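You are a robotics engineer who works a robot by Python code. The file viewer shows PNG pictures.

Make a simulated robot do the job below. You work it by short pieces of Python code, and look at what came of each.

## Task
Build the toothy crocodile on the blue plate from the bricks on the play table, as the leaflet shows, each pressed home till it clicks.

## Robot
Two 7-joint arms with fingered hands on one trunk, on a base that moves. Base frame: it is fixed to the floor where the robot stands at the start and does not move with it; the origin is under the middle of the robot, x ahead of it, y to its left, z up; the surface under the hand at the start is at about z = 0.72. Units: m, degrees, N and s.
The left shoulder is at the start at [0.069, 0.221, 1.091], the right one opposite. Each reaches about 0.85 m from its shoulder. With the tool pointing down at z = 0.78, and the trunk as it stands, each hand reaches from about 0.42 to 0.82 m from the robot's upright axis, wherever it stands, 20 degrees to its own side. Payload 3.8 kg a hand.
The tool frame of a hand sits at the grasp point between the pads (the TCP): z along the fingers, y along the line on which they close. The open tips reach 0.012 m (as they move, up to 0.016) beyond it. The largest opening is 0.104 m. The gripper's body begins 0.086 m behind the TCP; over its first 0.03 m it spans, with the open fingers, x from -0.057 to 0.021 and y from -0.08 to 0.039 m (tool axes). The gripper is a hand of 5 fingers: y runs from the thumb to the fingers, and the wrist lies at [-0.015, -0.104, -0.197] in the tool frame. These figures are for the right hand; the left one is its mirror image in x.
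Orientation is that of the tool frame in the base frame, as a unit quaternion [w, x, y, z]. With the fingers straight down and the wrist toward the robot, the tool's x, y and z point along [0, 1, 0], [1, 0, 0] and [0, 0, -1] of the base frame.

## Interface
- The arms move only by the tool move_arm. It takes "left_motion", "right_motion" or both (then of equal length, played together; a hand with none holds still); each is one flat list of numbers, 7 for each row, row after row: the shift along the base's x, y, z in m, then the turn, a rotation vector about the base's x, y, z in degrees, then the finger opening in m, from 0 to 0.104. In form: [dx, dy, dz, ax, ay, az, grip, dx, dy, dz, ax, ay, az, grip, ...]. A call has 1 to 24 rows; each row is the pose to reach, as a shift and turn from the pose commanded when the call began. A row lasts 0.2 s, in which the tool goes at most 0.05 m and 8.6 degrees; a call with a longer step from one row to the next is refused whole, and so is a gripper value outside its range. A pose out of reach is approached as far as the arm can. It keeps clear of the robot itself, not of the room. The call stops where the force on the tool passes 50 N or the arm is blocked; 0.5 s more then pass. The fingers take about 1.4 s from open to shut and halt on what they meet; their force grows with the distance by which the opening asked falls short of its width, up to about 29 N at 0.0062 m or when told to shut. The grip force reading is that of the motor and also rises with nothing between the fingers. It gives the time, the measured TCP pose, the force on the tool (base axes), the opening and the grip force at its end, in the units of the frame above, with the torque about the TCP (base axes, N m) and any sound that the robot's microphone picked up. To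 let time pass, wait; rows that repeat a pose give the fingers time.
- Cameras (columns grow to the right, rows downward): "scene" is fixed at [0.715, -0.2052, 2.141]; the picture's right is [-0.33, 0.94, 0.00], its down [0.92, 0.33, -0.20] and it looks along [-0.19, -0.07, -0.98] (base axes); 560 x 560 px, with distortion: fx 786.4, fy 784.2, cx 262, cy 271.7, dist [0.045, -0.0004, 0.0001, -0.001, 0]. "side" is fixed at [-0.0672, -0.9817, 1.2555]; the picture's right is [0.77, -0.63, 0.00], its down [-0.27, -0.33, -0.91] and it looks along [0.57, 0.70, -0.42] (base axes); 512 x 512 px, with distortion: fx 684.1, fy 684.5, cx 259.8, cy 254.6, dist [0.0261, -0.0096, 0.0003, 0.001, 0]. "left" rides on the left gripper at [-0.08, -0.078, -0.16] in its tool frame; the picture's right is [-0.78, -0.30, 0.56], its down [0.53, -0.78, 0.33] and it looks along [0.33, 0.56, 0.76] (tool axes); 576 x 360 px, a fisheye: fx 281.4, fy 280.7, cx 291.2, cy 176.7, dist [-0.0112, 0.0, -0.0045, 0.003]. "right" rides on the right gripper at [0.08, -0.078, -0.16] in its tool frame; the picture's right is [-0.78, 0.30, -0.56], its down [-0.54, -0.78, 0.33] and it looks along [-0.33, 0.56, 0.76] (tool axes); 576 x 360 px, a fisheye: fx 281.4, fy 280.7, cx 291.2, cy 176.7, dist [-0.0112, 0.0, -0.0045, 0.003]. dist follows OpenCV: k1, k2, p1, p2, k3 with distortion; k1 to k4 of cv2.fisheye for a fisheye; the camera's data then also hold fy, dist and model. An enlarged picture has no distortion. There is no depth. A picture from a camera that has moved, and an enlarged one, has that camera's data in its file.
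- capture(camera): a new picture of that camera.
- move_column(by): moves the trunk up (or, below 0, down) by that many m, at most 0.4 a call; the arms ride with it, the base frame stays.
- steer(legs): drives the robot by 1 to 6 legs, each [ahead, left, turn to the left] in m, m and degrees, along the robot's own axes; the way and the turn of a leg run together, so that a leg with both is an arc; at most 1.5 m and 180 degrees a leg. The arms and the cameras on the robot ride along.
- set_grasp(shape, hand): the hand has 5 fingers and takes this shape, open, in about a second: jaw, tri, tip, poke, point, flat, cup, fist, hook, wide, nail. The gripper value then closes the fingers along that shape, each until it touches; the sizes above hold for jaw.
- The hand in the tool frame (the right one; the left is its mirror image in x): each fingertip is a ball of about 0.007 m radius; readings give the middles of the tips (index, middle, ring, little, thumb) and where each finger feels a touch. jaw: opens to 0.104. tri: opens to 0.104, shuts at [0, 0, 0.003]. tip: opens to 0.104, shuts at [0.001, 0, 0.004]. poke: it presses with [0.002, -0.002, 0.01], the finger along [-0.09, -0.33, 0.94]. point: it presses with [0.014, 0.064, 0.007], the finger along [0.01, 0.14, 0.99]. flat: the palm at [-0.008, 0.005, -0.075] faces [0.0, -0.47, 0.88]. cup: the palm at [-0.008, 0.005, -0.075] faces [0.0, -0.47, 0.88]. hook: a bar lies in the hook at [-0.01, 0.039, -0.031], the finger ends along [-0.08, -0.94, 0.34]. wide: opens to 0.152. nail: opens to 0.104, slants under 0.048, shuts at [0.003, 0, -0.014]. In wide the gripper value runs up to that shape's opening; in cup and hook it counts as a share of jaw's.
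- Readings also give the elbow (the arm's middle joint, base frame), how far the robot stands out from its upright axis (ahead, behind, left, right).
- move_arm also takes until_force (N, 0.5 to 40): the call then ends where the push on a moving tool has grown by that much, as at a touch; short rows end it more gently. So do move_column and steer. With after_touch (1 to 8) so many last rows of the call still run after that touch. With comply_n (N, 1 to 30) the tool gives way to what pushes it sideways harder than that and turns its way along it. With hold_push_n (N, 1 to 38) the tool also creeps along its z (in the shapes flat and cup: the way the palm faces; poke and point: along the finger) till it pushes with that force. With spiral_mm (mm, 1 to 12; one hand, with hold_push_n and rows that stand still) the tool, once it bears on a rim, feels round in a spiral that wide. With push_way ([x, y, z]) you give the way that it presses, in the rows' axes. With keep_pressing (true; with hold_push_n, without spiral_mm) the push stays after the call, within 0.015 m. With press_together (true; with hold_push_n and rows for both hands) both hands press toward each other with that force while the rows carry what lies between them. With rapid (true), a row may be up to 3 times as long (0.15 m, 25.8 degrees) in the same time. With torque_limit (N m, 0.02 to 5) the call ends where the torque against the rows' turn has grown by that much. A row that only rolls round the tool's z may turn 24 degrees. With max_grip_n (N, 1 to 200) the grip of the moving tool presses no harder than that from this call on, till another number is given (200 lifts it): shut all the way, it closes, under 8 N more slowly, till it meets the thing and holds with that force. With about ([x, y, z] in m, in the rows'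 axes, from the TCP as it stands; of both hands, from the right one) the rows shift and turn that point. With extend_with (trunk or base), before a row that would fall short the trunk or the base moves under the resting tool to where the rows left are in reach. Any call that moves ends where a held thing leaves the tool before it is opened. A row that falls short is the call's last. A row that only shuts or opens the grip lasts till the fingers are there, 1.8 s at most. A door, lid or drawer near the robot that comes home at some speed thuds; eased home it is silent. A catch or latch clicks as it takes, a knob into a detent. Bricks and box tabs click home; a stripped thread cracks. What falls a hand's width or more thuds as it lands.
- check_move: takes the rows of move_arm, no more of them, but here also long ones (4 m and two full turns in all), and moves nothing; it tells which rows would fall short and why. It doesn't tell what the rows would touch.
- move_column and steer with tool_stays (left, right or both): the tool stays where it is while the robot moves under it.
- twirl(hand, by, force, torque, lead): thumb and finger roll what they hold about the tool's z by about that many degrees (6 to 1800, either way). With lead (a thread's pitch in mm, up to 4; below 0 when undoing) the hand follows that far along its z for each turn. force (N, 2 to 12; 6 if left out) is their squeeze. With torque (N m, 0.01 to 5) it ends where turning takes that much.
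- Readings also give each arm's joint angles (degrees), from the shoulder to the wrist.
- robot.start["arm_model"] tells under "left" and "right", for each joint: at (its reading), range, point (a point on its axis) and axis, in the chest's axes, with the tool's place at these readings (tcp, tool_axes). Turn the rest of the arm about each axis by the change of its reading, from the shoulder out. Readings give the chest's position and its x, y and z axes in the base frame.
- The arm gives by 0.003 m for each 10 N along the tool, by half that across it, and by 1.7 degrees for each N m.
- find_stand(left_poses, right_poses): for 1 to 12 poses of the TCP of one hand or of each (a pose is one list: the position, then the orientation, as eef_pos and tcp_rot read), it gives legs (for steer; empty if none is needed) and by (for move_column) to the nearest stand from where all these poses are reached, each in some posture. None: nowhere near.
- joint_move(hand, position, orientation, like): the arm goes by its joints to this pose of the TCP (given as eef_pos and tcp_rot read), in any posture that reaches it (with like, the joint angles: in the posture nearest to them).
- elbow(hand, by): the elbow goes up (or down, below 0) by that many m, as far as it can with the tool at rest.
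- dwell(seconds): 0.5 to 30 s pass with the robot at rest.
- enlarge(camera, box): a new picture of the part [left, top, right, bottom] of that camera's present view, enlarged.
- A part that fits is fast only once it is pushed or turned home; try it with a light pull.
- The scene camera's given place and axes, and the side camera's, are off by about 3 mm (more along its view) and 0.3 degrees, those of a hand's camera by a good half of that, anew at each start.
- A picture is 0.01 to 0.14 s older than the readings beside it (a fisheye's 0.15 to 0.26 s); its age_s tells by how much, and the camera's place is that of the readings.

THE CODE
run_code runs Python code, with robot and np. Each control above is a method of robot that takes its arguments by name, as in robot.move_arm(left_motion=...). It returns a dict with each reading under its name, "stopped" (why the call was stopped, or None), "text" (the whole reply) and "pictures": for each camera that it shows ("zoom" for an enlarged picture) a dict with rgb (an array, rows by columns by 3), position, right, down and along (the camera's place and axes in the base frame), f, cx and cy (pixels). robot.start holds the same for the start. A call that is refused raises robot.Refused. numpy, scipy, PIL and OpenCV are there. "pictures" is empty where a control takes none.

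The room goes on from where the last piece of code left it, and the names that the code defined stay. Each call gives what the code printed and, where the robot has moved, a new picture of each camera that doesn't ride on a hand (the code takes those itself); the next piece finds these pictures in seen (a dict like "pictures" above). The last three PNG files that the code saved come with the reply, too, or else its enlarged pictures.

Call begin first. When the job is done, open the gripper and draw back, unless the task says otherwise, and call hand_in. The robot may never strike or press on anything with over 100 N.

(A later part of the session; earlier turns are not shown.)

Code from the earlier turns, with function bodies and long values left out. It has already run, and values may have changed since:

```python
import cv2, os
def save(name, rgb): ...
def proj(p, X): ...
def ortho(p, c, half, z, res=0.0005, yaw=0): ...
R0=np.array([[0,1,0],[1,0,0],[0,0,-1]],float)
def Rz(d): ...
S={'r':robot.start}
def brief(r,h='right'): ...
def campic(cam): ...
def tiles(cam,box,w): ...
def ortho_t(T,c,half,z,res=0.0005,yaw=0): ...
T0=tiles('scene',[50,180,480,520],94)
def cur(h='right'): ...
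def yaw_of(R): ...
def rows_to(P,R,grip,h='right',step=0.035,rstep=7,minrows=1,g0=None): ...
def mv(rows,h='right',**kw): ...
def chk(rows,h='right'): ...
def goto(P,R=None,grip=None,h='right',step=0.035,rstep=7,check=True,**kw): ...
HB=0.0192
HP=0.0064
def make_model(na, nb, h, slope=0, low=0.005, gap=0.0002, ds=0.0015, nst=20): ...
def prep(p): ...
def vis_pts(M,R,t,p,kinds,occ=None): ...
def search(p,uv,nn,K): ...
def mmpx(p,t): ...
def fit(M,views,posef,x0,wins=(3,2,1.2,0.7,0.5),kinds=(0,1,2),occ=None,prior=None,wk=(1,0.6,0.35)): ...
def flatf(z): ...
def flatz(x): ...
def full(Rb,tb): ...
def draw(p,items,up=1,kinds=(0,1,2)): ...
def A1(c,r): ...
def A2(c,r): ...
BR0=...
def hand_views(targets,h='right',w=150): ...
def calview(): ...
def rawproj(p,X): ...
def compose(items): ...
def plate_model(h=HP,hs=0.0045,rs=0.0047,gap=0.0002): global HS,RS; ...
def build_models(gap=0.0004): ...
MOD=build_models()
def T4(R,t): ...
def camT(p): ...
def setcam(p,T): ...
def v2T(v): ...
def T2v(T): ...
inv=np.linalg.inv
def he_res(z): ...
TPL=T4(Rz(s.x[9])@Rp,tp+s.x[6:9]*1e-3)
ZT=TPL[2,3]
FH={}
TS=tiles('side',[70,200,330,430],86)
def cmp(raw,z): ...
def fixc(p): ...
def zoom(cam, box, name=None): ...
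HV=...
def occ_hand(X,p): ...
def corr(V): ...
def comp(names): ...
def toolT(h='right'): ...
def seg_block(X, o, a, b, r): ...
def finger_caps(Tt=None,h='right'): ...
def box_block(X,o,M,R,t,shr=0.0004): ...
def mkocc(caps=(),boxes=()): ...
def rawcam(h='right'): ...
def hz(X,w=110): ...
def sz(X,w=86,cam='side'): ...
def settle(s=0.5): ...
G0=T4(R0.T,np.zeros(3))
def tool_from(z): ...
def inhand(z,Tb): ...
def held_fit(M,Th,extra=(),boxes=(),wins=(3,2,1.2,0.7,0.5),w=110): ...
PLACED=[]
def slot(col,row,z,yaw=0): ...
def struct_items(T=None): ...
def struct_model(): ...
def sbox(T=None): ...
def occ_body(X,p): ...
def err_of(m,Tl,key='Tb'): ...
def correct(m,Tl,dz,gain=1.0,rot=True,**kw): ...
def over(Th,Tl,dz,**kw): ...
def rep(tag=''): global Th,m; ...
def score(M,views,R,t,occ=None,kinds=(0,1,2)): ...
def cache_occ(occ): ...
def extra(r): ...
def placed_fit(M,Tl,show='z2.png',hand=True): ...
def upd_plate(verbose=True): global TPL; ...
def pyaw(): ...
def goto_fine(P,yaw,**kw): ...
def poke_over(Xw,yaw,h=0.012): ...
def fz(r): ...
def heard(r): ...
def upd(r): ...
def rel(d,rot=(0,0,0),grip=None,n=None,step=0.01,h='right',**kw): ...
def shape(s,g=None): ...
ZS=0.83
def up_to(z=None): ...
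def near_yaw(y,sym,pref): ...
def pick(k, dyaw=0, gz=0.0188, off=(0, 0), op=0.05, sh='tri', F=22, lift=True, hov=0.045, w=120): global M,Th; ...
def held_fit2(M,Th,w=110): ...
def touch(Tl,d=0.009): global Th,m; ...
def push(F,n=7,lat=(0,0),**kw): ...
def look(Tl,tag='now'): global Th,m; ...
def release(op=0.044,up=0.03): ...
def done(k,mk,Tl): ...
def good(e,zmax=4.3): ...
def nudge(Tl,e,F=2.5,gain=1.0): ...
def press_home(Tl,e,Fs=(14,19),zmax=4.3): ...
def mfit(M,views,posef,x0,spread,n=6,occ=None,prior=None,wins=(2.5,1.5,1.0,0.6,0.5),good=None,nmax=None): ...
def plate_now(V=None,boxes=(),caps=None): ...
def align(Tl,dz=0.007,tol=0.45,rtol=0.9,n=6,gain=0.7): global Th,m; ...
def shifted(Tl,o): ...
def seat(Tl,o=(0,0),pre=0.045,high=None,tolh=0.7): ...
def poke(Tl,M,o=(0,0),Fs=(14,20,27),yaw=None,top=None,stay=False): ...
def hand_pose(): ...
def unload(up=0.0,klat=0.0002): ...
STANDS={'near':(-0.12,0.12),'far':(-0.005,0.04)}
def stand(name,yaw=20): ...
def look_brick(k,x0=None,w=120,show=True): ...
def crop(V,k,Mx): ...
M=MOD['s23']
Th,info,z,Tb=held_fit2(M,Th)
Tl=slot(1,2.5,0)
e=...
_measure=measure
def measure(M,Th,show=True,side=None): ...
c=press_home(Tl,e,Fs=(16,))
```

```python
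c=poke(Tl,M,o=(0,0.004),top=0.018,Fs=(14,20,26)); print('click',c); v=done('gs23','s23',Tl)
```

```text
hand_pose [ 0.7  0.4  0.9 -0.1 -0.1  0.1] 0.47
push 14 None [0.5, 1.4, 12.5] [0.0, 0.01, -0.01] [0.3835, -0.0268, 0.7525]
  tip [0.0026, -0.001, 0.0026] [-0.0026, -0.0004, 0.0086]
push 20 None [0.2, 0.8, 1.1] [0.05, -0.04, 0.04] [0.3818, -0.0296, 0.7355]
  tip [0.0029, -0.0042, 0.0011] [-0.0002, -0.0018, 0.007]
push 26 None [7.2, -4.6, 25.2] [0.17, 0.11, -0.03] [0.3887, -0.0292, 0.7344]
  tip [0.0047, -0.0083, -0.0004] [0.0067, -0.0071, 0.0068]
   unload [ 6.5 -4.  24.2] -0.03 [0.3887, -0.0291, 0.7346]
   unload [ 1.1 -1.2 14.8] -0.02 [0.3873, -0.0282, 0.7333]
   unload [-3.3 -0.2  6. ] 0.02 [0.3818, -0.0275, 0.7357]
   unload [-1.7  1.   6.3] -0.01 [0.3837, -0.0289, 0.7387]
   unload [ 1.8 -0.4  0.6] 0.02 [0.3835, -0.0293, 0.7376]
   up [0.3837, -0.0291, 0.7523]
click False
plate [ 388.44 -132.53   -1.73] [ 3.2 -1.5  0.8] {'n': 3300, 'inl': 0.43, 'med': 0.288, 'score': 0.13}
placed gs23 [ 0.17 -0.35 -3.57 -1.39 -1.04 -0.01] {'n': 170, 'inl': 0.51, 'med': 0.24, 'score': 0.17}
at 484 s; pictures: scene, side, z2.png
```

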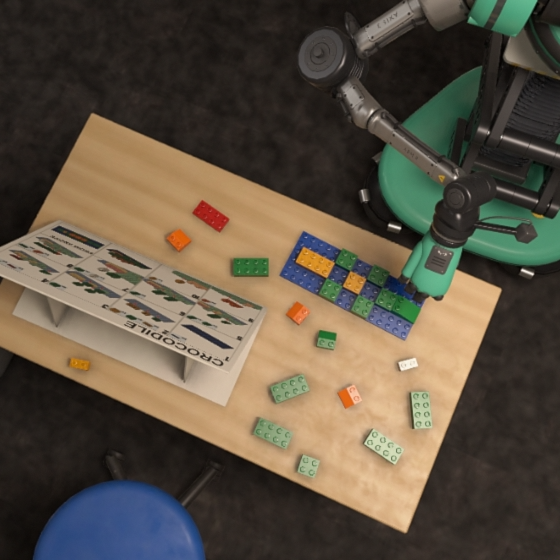

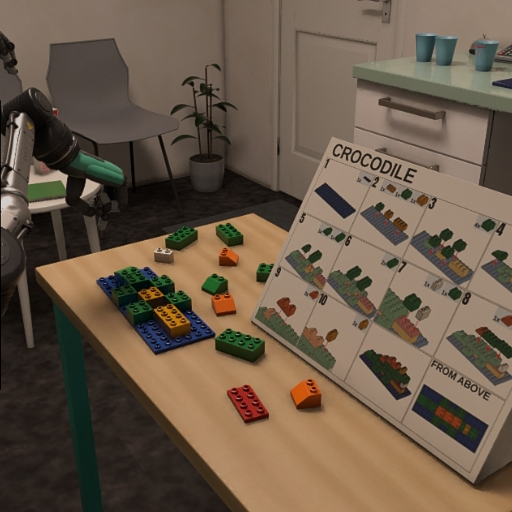

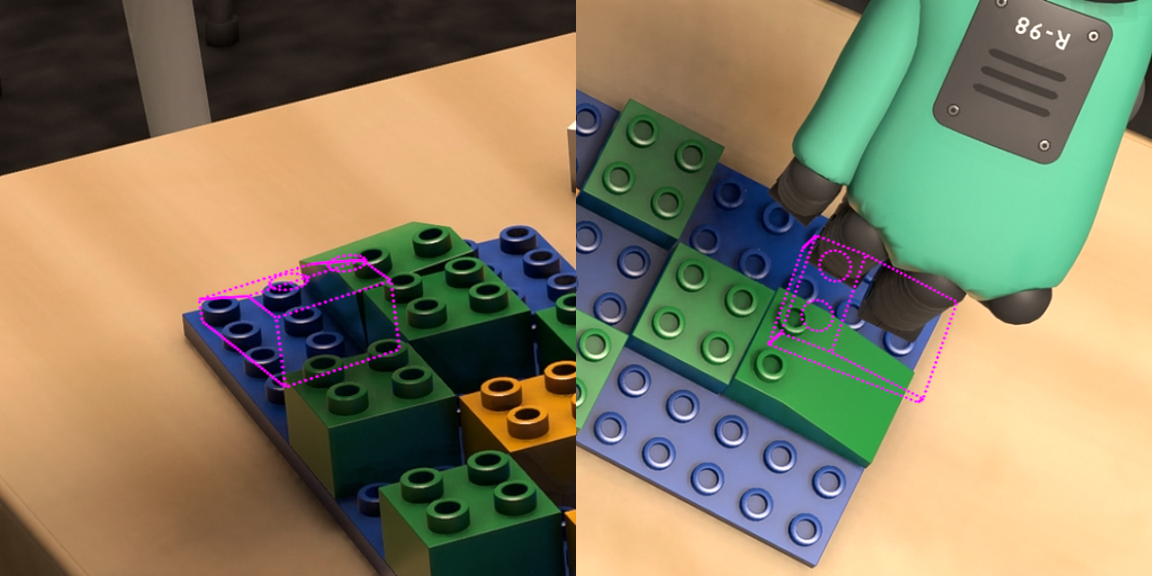

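```python
goto((0.37,0.06,0.86),0)
def refind():
    global TPL
    z=sz(TPL[:3,3],200,'scene'); im=ortho(z,TPL[:2,3],(0.12,0.18),ZT+HP,res=0.0005).astype(int)
    mk=((im[...,2]>im[...,0]+15)&(im[...,2]>im[...,1]+10)).astype(np.uint8); mk=cv2.morphologyEx(mk,cv2.MORPH_OPEN,np.ones((3,3),np.uint8))
    (cx,cy),(w,h),a=cv2.minAreaRect(cv2.findNonZero(mk))
    if w<h: w,h,a=h,w,a-90
    a=(a+90)%180-90
    x=TPL[0,3]+0.12-cy*0.0005; y=TPL[1,3]+0.18-cx*0.0005; print('rect',x,y,w*.5,h*.5,-a)
    TPL=T4(Rz(-a),np.array([x,y,ZT])); upd_plate(); return im
im=refind(); 
def all_fit(show='z2.png',hand=True):
    V=[sz(TPL[:3,:3]@np.array([0,s,0.025])+TPL[:3,3],86 if cam=='side' else 94,cam) for cam in('scene','side') for s in(-0.075,0,0.075)]
    out={}
    for i,(k,mk,Tl) in enumerate(PLACED):
        Tb=TPL@Tl; f=full(Tb[:3,:3],Tb[:3,3])
        try:
            x,info=mfit(MOD[mk],V,f,np.zeros(6),np.array([.2,.2,1.0,1,1,.3]),n=4,occ=mkocc(finger_caps(),sbox()),prior=[.3,.3,3,3,3,.5])
            out[k]=T2v(inv(Tb)@T4(*f(x))); print(k,np.round(out[k],2),info)
        except Exception as e: print(k,'hidden')
    if show: save(show,np.vstack([np.hstack([cv2.resize(np.clip(v['rgb']*1.3,0,255).astype(np.uint8),(560,560)) for v in V[j:j+3]]) for j in (0,3)]))
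    return out
o=all_fit(); save('z1.png',im)
```

```text
rect 0.3999691197095424 -0.13969212786123208 255.98338317871094 95.77225494384766 -8.408910751342773
plate [ 399.61 -139.61   -8.44] [-0.36  0.08 -0.03] {'n': 7667, 'inl': 0.82, 'med': 0.112, 'score': 0.67}
y24 [ 0.11 -0.01  0.19 -0.11 -0.36  0.03] {'n': 1441, 'inl': 0.82, 'med': 0.109, 'score': 0.7}
g22d [ 0.05  0.16  0.19 -0.16 -0.28 -0.01] {'n': 889, 'inl': 0.89, 'med': 0.079, 'score': 0.78}
y22 [-0.04 -0.12 -0.12 -0.35  0.03  0.18] {'n': 1126, 'inl': 0.81, 'med': 0.094, 'score': 0.72}
g22e [ 0.1  -0.15  0.06 -0.18 -0.21 -0.07] {'n': 841, 'inl': 0.91, 'med': 0.067, 'score': 0.78}
g22f [ 0.15  0.03  0.03 -0.01 -0.21  0.14] {'n': 991, 'inl': 0.89, 'med': 0.063, 'score': 0.78}
g22c [ 0.16  0.06  0.1  -0.01 -0.53  0.04] {'n': 1087, 'inl': 0.89, 'med': 0.079, 'score': 0.74}
g22a [ 0.14  0.05  0.15  0.01 -0.15 -0.11] {'n': 927, 'inl': 0.84, 'med': 0.094, 'score': 0.73}
gs23 [ 0.14  0.1   2.12  1.58 -6.11  0.02] {'n': 659, 'inl': 0.77, 'med': 0.113, 'score': 0.61}
at 485 s; pictures: scene, side, z2.png, z1.png
```

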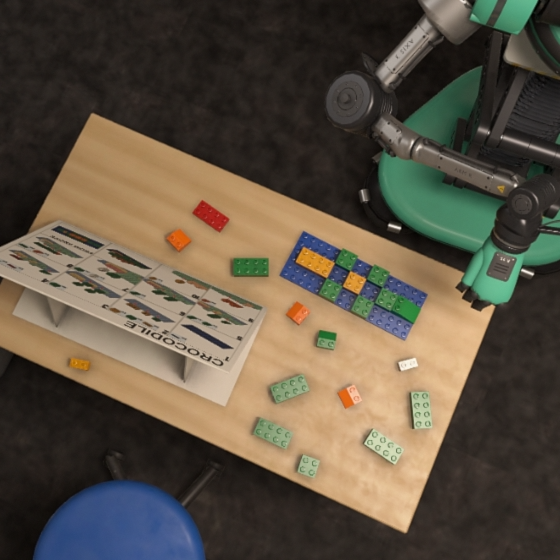

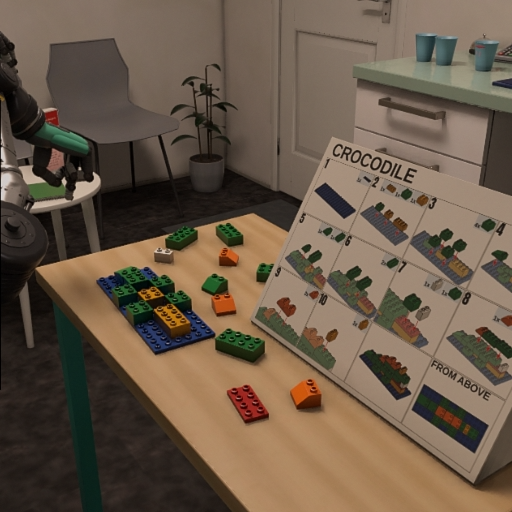

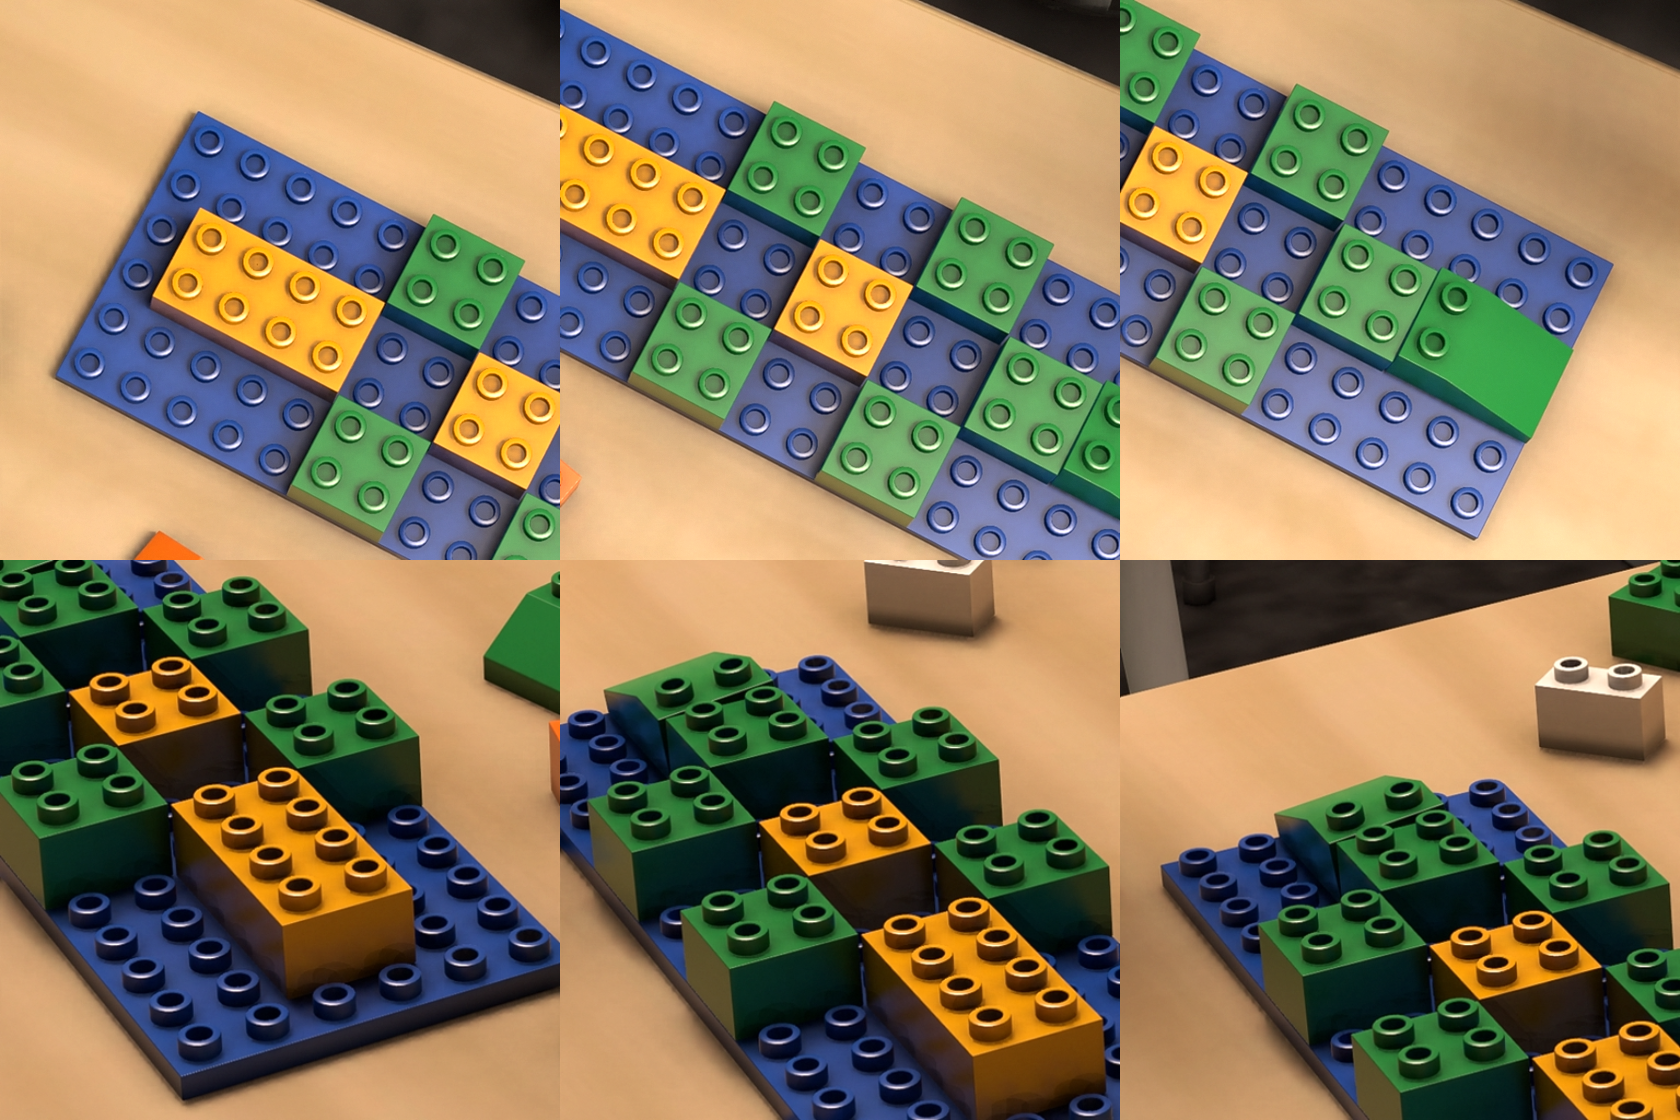

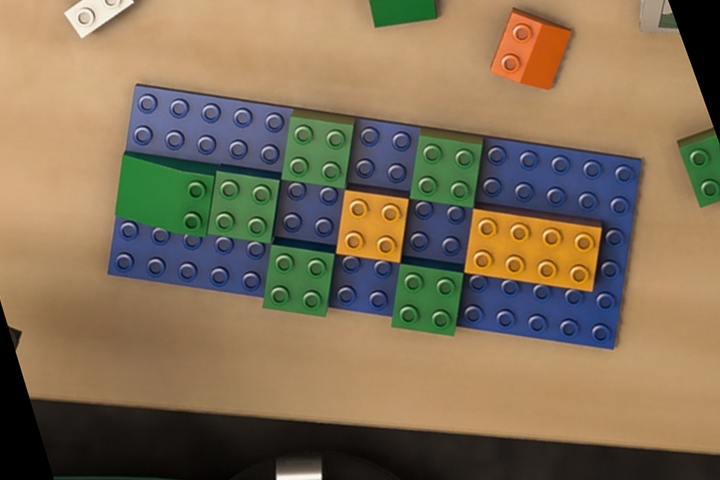

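```python
def poke_ready(Tl,o,top,yaw,aim=(0,0)):
    up_to(); shape('poke'); upd_plate(False)
    Xw=(TPL@Tl@np.array([o[0],o[1],top,1]))[:3]+Rz(yaw)@np.array([aim[0],aim[1],0])
    R=Rz(yaw)@R0; tip=np.array(S['r']['right_fingertips'][0]); P=Xw+[0,0,0.007]-R@tip
    goto((P[0],P[1],max(cur()[0][2],P[2]+0.03)),R,grip=0.0); goto(P+[0,0,0.014],R,step=0.012); settle()
    Tt=hand_pose(); d=P+[0,0,0.008]-Tt[:3,3]; rel(d,step=0.004); settle()
    r=rel((0,0,-0.016),n=12,until_force=3); settle()
    if not r['stopped']: print('no touch')
    tipinfo(Tl)
def tipinfo(Tl):
    r=S['r']; X=toolT()@np.r_[r['right_fingertips'][0],1]
    print('  ball in brick frame',np.round((inv(TPL@Tl)@X)[:3]*1e3,1),'F',r['right_contact_force'],'tip',r['right_fingertips'][0])
def stroke(Tl,D,F,n=None):
    c0=S.get('click',0)
    r=rel((0,0,-D),n=n or int(np.ceil(D/0.0012)),until_force=F); print('stroke',D,F,bool(r['stopped'])); tipinfo(Tl)
    settle(); return S.get('click',0)>c0
poke_ready(Tl,(0.003,0.002),0.018,pyaw()+90)
save('z1.png',np.clip(sz(cur()[0])['rgb']*1.6,0,255))
c=stroke(Tl,0.007,14)
save('z2.png',np.clip(sz(cur()[0])['rgb']*1.6,0,255))
```

```text
hand_pose [-0.1 -1.1  1.1  0.   0.   0.1] 0.53
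  ball in brick frame [ 3.1 -1.9 24.9] F [-0.4, 0.8, 1.6] tip [0.0017, -0.0008, 0.003]
stroke 0.007 14 False
  ball in brick frame [ 3.6 -0.5 23.3] F [0.5, 1.6, 9.5] tip [0.0016, -0.0002, 0.0031]
at 496 s; pictures: scene, side, z1.png, z2.png
```

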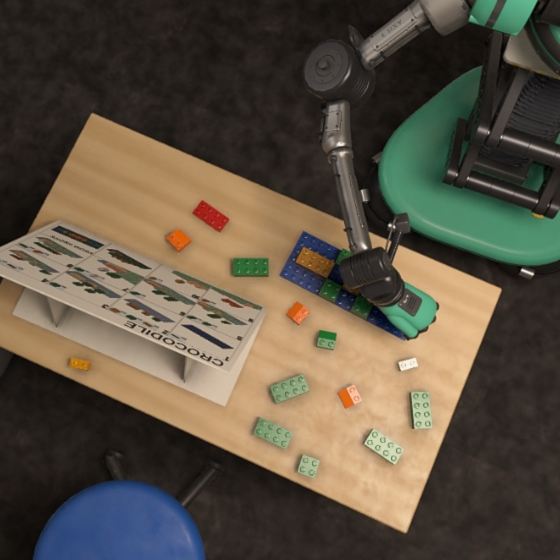

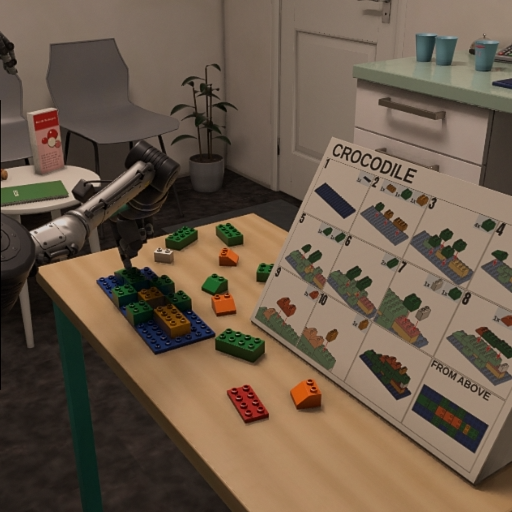

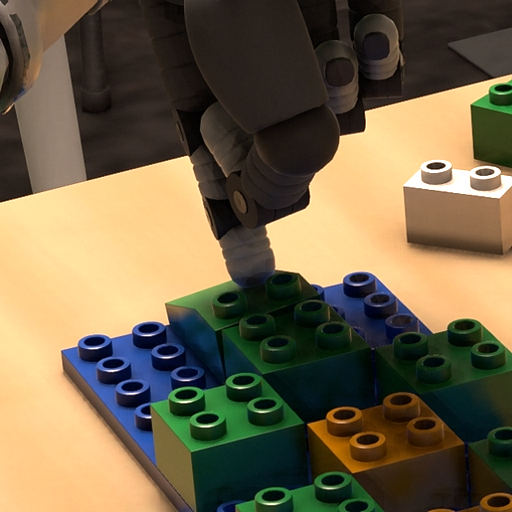

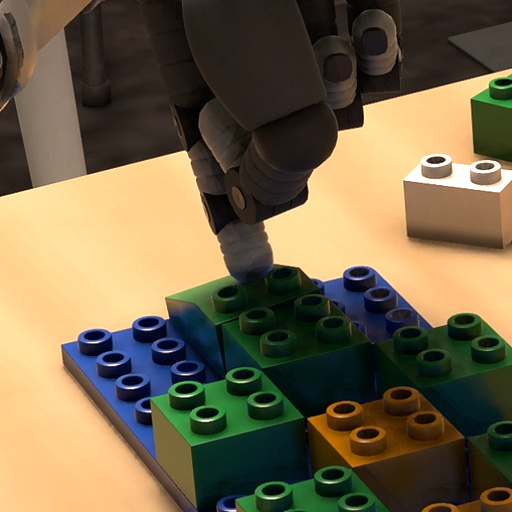

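```python
def ballpos(Tl):
    X=toolT()@np.r_[S['r']['right_fingertips'][0],1]; return (inv(TPL@Tl)@X)[:3]*1e3
def strokes(Tl,Fmax=26,D=0.003,n=8,slip=4.5):
    b0=ballpos(Tl)
    for i in range(n):
        if stroke(Tl,D,12): return True
        if S['r']['right_contact_force'][2]>Fmax: break
        if np.linalg.norm((ballpos(Tl)-b0)[:2])>slip: print('SLIDING'); break
    return False
c=strokes(Tl); print(c)
save('z2.png',np.clip(sz(cur()[0])['rgb']*1.6,0,255))
```

```text
stroke 0.003 12 False
  ball in brick frame [ 4.2  1.8 22.3] F [-0.1, 1.0, 9.8] tip [0.0013, 0.0022, 0.0021]
stroke 0.003 12 False
  ball in brick frame [ 3.9 -0.2 20.2] F [0.8, 2.6, 13.7] tip [0.0019, -0.0001, 0.0029]
stroke 0.003 12 False
  ball in brick frame [ 4.4  2.2 21.6] F [1.2, 2.2, 19.0] tip [0.0016, 0.0002, 0.0025]
HEARD click
stroke 0.003 12 False
  ball in brick frame [ 4.4  2.1 20.5] F [0.7, 2.4, 22.0] tip [0.0017, -0.0002, 0.0037]
True
at 502 s; pictures: scene, side, z2.png
```

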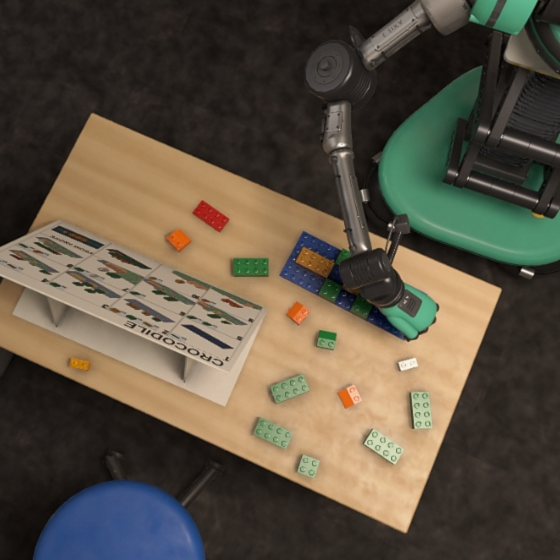

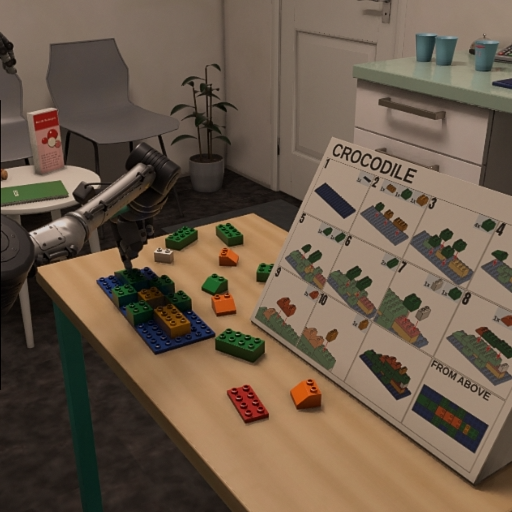

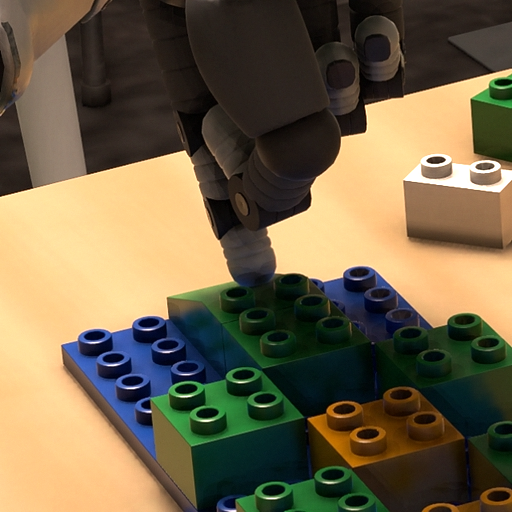

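```python
def lift_off():
    f=S['r']['right_contact_force'][2]
    rel((0,0,max(0,f)*0.0005+0.012),step=0.005); settle(); up_to()
lift_off(); done('gs23','s23',Tl)
def approach(k,dyaw=0,gz=0.0188,off=(0,0),op=0.05,sh='tri',hov=0.045,w=120,dzs=(0.022,0,0)):
    global M
    M=MOD[BR0[k][0]]; b=FH[k]; up_to(); shape(sh,op)
    Tg=T4(Rz(dyaw),np.array([off[0],off[1],gz]))
    def hand_at(x,z,dz):
        T=T4(Rz(x[2]),np.array([x[0]*1e-3,x[1]*1e-3,z+dz]))@Tg; return T[:3,3],T[:3,:3]@R0
    P,R=hand_at(b,ZT,0); goto((P[0],P[1],max(cur()[0][2],ZS)),R)
    goto(*hand_at(b,ZT,hov),step=0.02); settle()
    for dz in dzs:
        x,info,v=look_brick(k,w=w); Tt=toolT()@G0
        Dl=v2T(v)@T4(np.eye(3),[0,0,dz])@Tg
        e=T2v(Dl); print('pick',np.round(e,1),info['inl'],info['score'])
        if info['inl']<0.6: raise RuntimeError('poor fit')
        if dz==0 and np.linalg.norm(e[:3])<0.7 and abs(e[5])<1: break
        d=Tt[:3,:3]@Dl[:3,3]; rv=Tt[:3,:3]@e[3:]
        r=rel(d,rv,step=0.008,**({'until_force':6} if d[2]<-0.003 else {}))
        if r['stopped']: raise RuntimeError('touched on the way down '+str(r['right_contact_force']))
        settle()
    x,info,v=look_brick(k,w=w); print('at',np.round(v,1)); return v
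v=approach('red',gz=0.016,op=0.044,dzs=(0.012,0,0))
r=rel((0,0,-0.008),n=10,until_force=2); r=settle(); brief(r)
x,info,v=look_brick('red'); print(np.round(v,1),info,r['right_fingertips'],r.get('right_touch'))
save('z2.png',np.clip(sz(cur()[0],60)['rgb']*1.6,0,255))
```

```text
plate [ 399.61 -139.74   -8.45] [-0.01 -0.14 -0.01] {'n': 6866, 'inl': 0.78, 'med': 0.125, 'score': 0.55}
placed gs23 [-0.01  0.28  0.38  1.32  0.18  0.14] {'n': 264, 'inl': 0.8, 'med': 0.106, 'score': 0.41}
pick [ -2.4  -2.3 -33.1  -0.2  -0.3   0.3] 0.99 0.83
pick [  0.1  -1.7 -12.6   0.2  -0.1  -0.2] 1.0 0.8
pick [ 1.8 -0.4 -1.2  0.3 -0.  -0.2] 0.99 0.81
at [  0.2   0.6 -15.5  -0.1   0.4  -0.2]
{'stopped': None, 'eef_pos': [0.3655, -0.4311, 0.7338], 'tcp_rot': [0.001, 0.798, 0.602, 0.002], 'contact_force': [-0.2, 0.5, 1.9], 'moment': [0.03, 0.02, 0.0], 'opening': 0.0434, 'grasp_force': 0.1}
[ -0.6   0.8 -12.7  -0.1   0.3  -0.1] {'n': 250, 'inl': 0.99, 'med': 0.072, 'score': 0.8} [[0.0087, 0.0291, 0.0044], [-0.0091, 0.0288, 0.0044], [-0.0253, -0.0077, -0.0551], [-0.0362, -0.0082, -0.0617], [0.0007, -0.0296, 0.0026]] [None, None, None, None, [0.0044, -0.0337, 0.012]]
at 521 s; pictures: scene, side, z1.png, z2.png
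```

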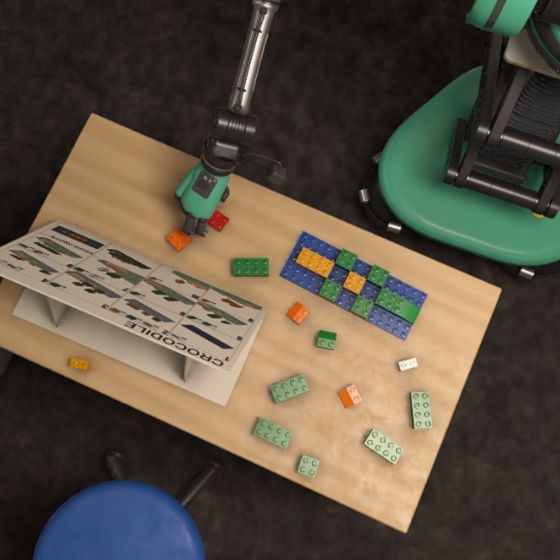

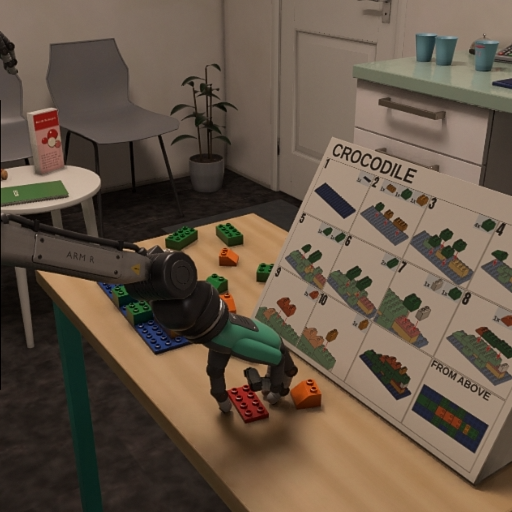

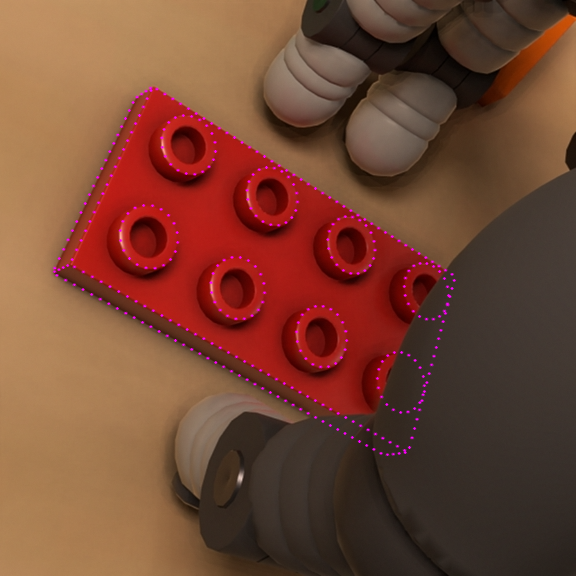

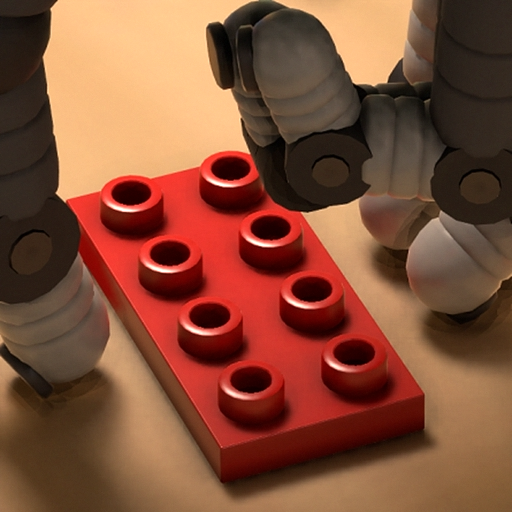

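```python
rel((0,0,0.05),step=0.008); shape('nail')
ims=[]
for g in (0.044,0.032,0.026):
    r=mv([[0,0,0,0,0,0,g]]); r=settle(); print(g,r['right_opening'],r['right_fingertips'])
    ims.append(np.clip(sz(cur()[0]+[0,0,0.01],86)['rgb']*1.8,0,255))
r=mv([[0,0,0,0,0,0,0.042]])
save('z1.png',np.hstack(ims))
```

```text
0.044 0.0438 [[0.0009, 0.0288, -0.0136], [-0.0094, -0.0042, -0.0461], [-0.0253, -0.0077, -0.0551], [-0.0372, -0.0079, -0.0616], [0.0006, -0.0298, -0.0153]]
0.032 0.0327 [[0.0015, 0.0229, -0.0138], [-0.0094, -0.0042, -0.0461], [-0.0253, -0.0077, -0.0551], [-0.0366, -0.0079, -0.062], [0.0022, -0.0237, -0.0145]]
0.026 0.0259 [[0.0024, 0.02, -0.0137], [-0.0086, -0.0048, -0.0471], [-0.0253, -0.0077, -0.0551], [-0.0365, -0.0075, -0.0625], [0.0019, -0.0214, -0.0152]]
at 530 s; pictures: scene, side, z1.png
```

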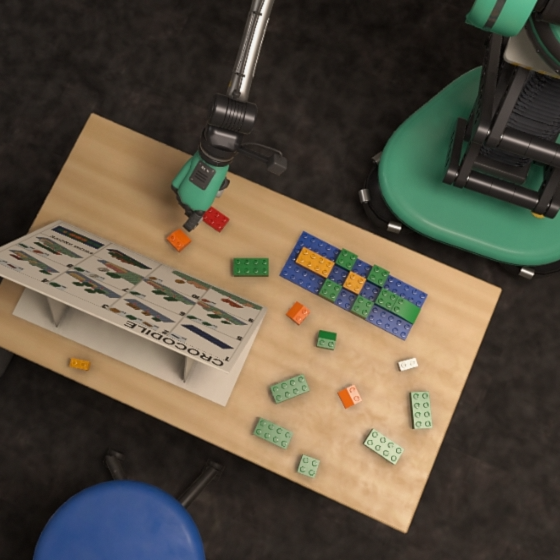

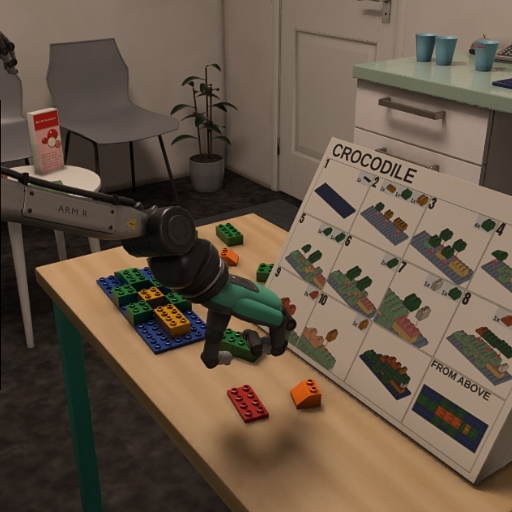

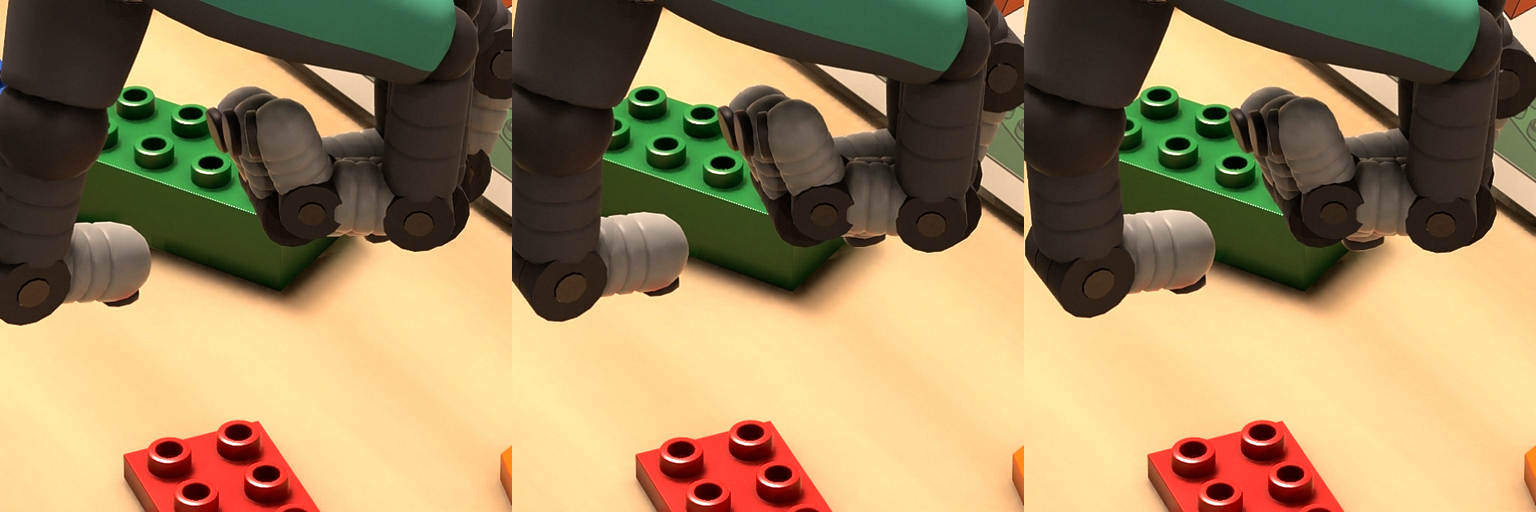

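```python
def pick(k,F=22,**kw):
    global Th
    v=approach(k,**kw)
    mv([[0,0,0,0,0,0,0.0]],max_grip_n=F); r=settle(); print('grip',r['right_opening'],r['right_grasp_force'],r['right_contact_force'],r.get('right_touch'))
    Th=v2T(v); rel((0,0,0.03),step=0.008); settle()
    Th,info,z,Tb=held_fit2(M,Th); print('held',np.round(T2v(Th),1),info); save('z1.png',draw(z,[(M,Tb[:3,:3],Tb[:3,3])]))
    up_to()
def table_fit(k,x0=None):
    M=MOD[BR0[k][0]]; x0=np.array(FH[k] if x0 is None else x0,float); z=hz([x0[0]*1e-3,x0[1]*1e-3,ZT+0.01],110)
    x,info,v=look_brick(k,x0,show=False); FH[k]=x[:3]; print('table',k,np.round(x,1),info)
def put(k,x,y,yaw,op=0.046):
    global Th
    up_to(); Tb=T4(Rz(yaw),np.array([x,y,ZT])); T=Tb@inv(Th)@inv(G0)
    goto((T[0,3],T[1,3],ZS),T[:3,:3]); goto(T[:3,3]+[0,0,0.008],T[:3,:3],step=0.015); settle()
    r=rel((0,0,-0.013),n=13,until_force=2.5); settle()
    if not r['stopped']: print('no touch')
    unload(); mv([[0,0,0,0,0,0,op]]); settle(); rel((0,0,0.035),step=0.007); settle()
    table_fit(k,[x*1e3,y*1e3,yaw]); up_to()
pick('osC',gz=0.015,off=(0,-0.001),op=0.046,F=18)
```

```text
Traceback (most recent call last):
  File "code66", line 20, in <module>
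    pick('osC',gz=0.015,off=(0,-0.001),op=0.046,F=18)
    ~~~~^^^^^^^^^^^^^^^^^^^^^^^^^^^^^^^^^^^^^^^^^^^^^
  File "code66", line 4, in pick
    v=approach(k,**kw)
  File "code64", line 12, in approach
    P,R=hand_at(b,ZT,0); goto((P[0],P[1],max(cur()[0][2],ZS)),R)
                         ~~~~^^^^^^^^^^^^^^^^^^^^^^^^^^^^^^^^^^^
  File "code15", line 13, in goto
    if not ok: raise RuntimeError(tx)
               ^^^^^^^^^^^^^^^^^^^^^^
RuntimeError: right hand would fall short: row 11, 12 (row 11: the arm is stretched; short by 0.004 m and 4.0 degrees; the last pose is in reach with the trunk moved by -0.1 m; with extend_with the robot looks for a place from which the rows are in reach)
right fingertips at the last pose, as now bent (base frame): [[0.435, -0.441, 0.827], [0.45, -0.449, 0.827], [0.448, -0.489, 0.886], [0.457, -0.495, 0.893], [0.416, -0.499, 0.827]]
at 534 s; pictures: scene, side
```

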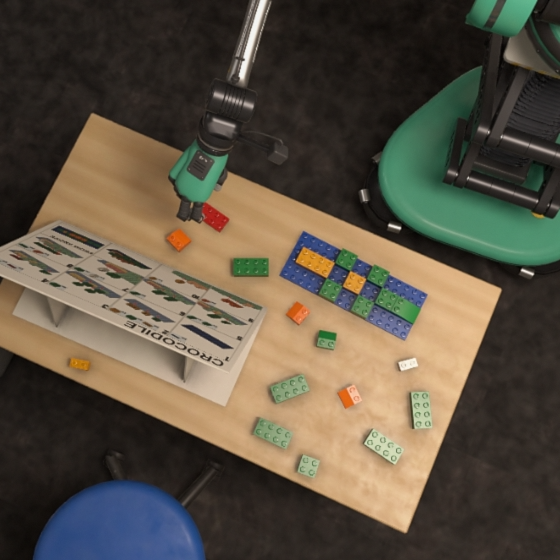

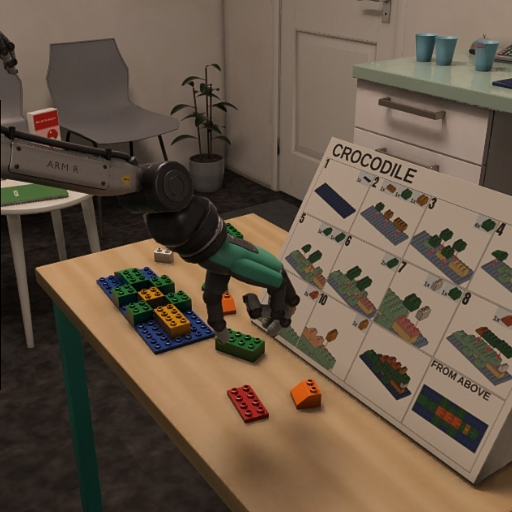

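```python
STANDS['right']=(-0.11,-0.02)
stand('right')
pick('osC',gz=0.015,off=(0,-0.001),op=0.046,F=18)
```

```text
stand None [-0.1125, -0.0223, 0.0] [56.6, 41.5, -42.9, 114.7, 44.2, -82.0, 30.9] [0.1341, -0.4195, 0.9414]
pick [  2.   -0.9 -23.3   0.   -0.1   0.1] 0.99 0.87
pick [ -1.5   0.3 -21.7  -0.1  -0.1  -0.4] 0.98 0.86
pick [ 1.   1.6  0.1 -0.2 -0.  -0. ] 0.93 0.8
at [  1.1   1.4 -15.1  -0.1  -0.1   0.1]
grip 0.0245 18.4 [0.7, -0.3, 0.2] [[0.008, 0.0152, 0.0034], [-0.0078, 0.0137, 0.0044], None, None, [0.0003, -0.0165, 0.0032]]
held [ -1.    1.6 -14.8   0.7   0.3  -0.2] {'n': 142, 'inl': 0.93, 'med': 0.067, 'score': 0.68}
at 554 s; pictures: scene, side, z1.png
```

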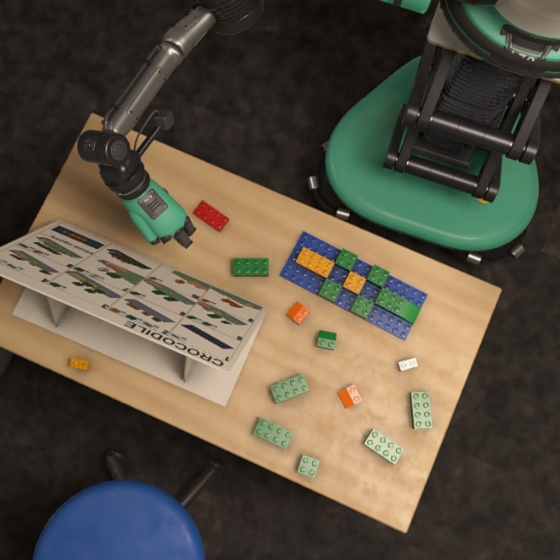

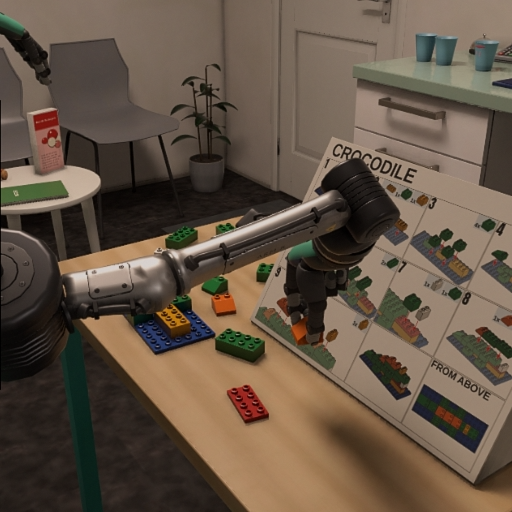

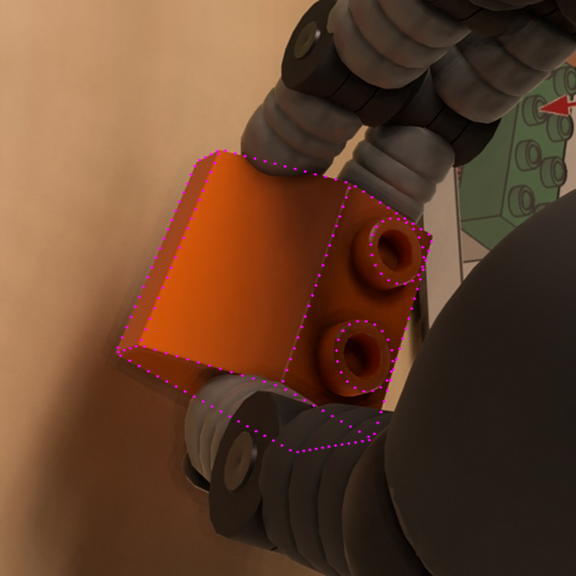

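```python
put('osC',0.335,-0.335,15)
def finger_caps(Tt=None,h='right'):
    Tt=toolT(h) if Tt is None else Tt; ft=np.array(S['r'][h+'_fingertips']); caps=[]
    w=lambda v:Tt[:3,:3]@v+Tt[:3,3]
    if S['r'][h+'_shape']=='nail':
        k=ft[0]+[0,0.018,0]; caps+=[(w(ft[0]),w(k),0.0085),(w(k),w(k+[0,0.004,-0.05]),0.010)]
        k=ft[4]+[0,-0.02,0]; caps+=[(w(ft[4]),w(k),0.009),(w(k),w(np.array([0,-0.04,-0.055])),0.012),(w(np.array([0,-0.04,-0.06])),w(np.array([0,-0.035,-0.10])),0.021)]
        return caps
    for i in (0,1):
        if ft[i,2]>-0.03:
            k=ft[i]+[0,0.012,-0.014]; caps+=[(w(ft[i]),w(k),0.0085),(w(k),w(k+[0,0.004,-0.05]),0.010)]
    k=ft[4]+[0,-0.009,-0.018]; caps+=[(w(ft[4]),w(k),0.009),(w(k),w(np.array([0,-0.04,-0.055])),0.012),(w(np.array([0,-0.04,-0.06])),w(np.array([0,-0.035,-0.10])),0.021)]
    return caps
v=approach('red',sh='nail',gz=0.0,op=0.042,off=(0,-0.0015),dzs=(0.015,0,0))
r=rel((0,0,-0.009),n=10,until_force=2.5); r=settle(); brief(r)
x,info,v=look_brick('red'); print(np.round(v,1),info,r['right_fingertips'],r.get('right_touch'))
save('z2.png',np.clip(sz(cur()[0],86)['rgb']*1.6,0,255))
```

```text
unload [-0.7 -0.1  2. ] 0.0 [0.3361, -0.3354, 0.7341]
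   unload [0.7 0.4 0.5] 0.01 [0.3379, -0.3361, 0.7356]
table osC [ 334.6 -335.3   14.6  719.8] {'n': 183, 'inl': 0.94, 'med': 0.026, 'score': 0.84}
pick [ -1.4   1.6 -30.2  -0.1   0.    0.1] 0.99 0.84
pick [  0.8  -2.1 -15.6  -0.1  -0.   -0. ] 0.98 0.79
pick [ 0.2  0.1  1.8 -0.1 -0.  -0.1] 0.99 0.78
at [-0.1  1.6  0.4 -0.1  0.  -0. ]
{'stopped': None, 'eef_pos': [0.3642, -0.4329, 0.7132], 'tcp_rot': [0.001, 0.8, 0.601, 0.0], 'contact_force': [1.0, -1.7, 2.9], 'moment': [0.0, -0.07, 0.0], 'opening': 0.0414, 'grasp_force': 0.0}
[-1.4  2.4  6.  -0.2  0.2 -0. ] {'n': 222, 'inl': 0.99, 'med': 0.049, 'score': 0.77} [[0.0015, 0.0283, -0.0143], [-0.0088, -0.0032, -0.0471], [-0.0247, -0.0076, -0.055], [-0.0352, -0.0075, -0.062], [0.0007, -0.0294, -0.0149]] [[0.0044, 0.0241, -0.0064], None, None, None, None]
at 583 s; pictures: scene, side, z1.png, z2.png
```

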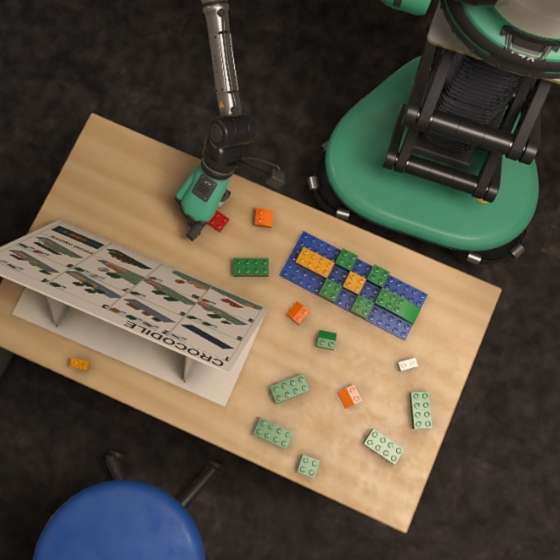

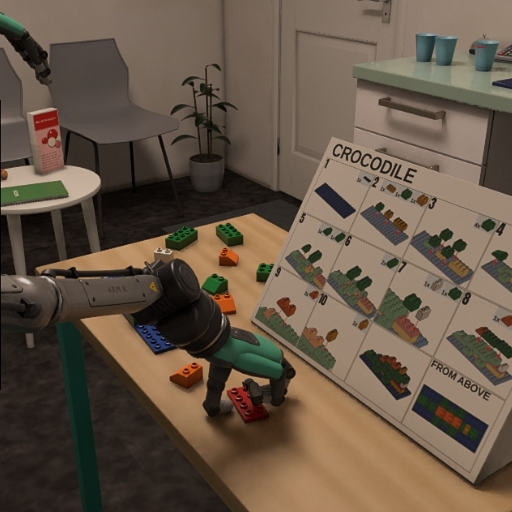

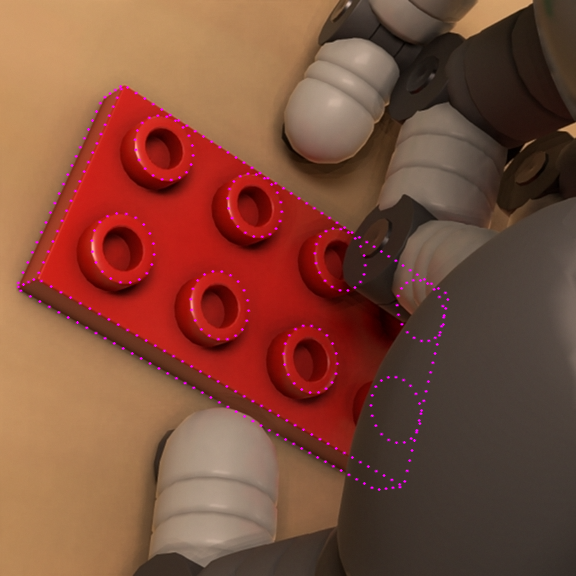

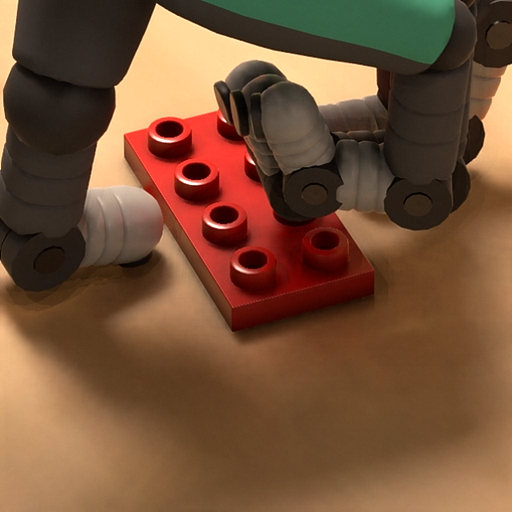

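```python
r=mv([[0,0,0,0,0,0,0.0]]*2,max_grip_n=6,hold_push_n=3); r=settle(); brief(r); print(r['right_fingertips'],r.get('right_touch'))
Th=v2T(v); Th,info,z,Tb=held_fit2(M,Th); print('closed',np.round(T2v(Th),1),info)
r=rel((0,0,0.024),step=0.006); r=settle(); brief(r); print(r.get('right_touch'))
Th,info,z,Tb=held_fit2(M,Th); print('held',np.round(T2v(Th),1),info); save('z1.png',draw(z,[(M,Tb[:3,:3],Tb[:3,3])]))
save('z2.png',np.clip(sz(cur()[0],86)['rgb']*1.6,0,255))
```

```text
{'stopped': None, 'eef_pos': [0.3642, -0.433, 0.7132], 'tcp_rot': [0.0, 0.8, 0.601, -0.001], 'contact_force': [-0.4, -0.8, 3.3], 'moment': [-0.02, 0.0, 0.0], 'opening': 0.0264, 'grasp_force': 6.0}
[[0.0034, 0.0201, -0.0136], [-0.0084, -0.0031, -0.0582], [-0.0251, -0.0049, -0.0655], [-0.0371, -0.0053, -0.0701], [0.0016, -0.0226, -0.015]] [[0.0014, 0.0148, -0.0098], None, None, None, [0.0005, -0.0167, -0.0103]]
closed [-0.1  2.5  5.9 -0.4 -0.4  0. ] {'n': 204, 'inl': 0.98, 'med': 0.064, 'score': 0.81}
{'stopped': None, 'eef_pos': [0.3648, -0.4347, 0.7353], 'tcp_rot': [0.0, 0.8, 0.601, -0.001], 'contact_force': [-0.1, 0.1, 0.6], 'moment': [0.03, 0.01, -0.01], 'opening': 0.0257, 'grasp_force': 5.9}
[[0.0012, 0.0144, -0.0098], None, None, None, [0.0002, -0.0174, -0.0091]]
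held [-0.3  2.5  5.2 -4.6 -0.6  0.2] {'n': 193, 'inl': 0.99, 'med': 0.056, 'score': 0.82}
at 587 s; pictures: scene, side, z1.png, z2.png
```

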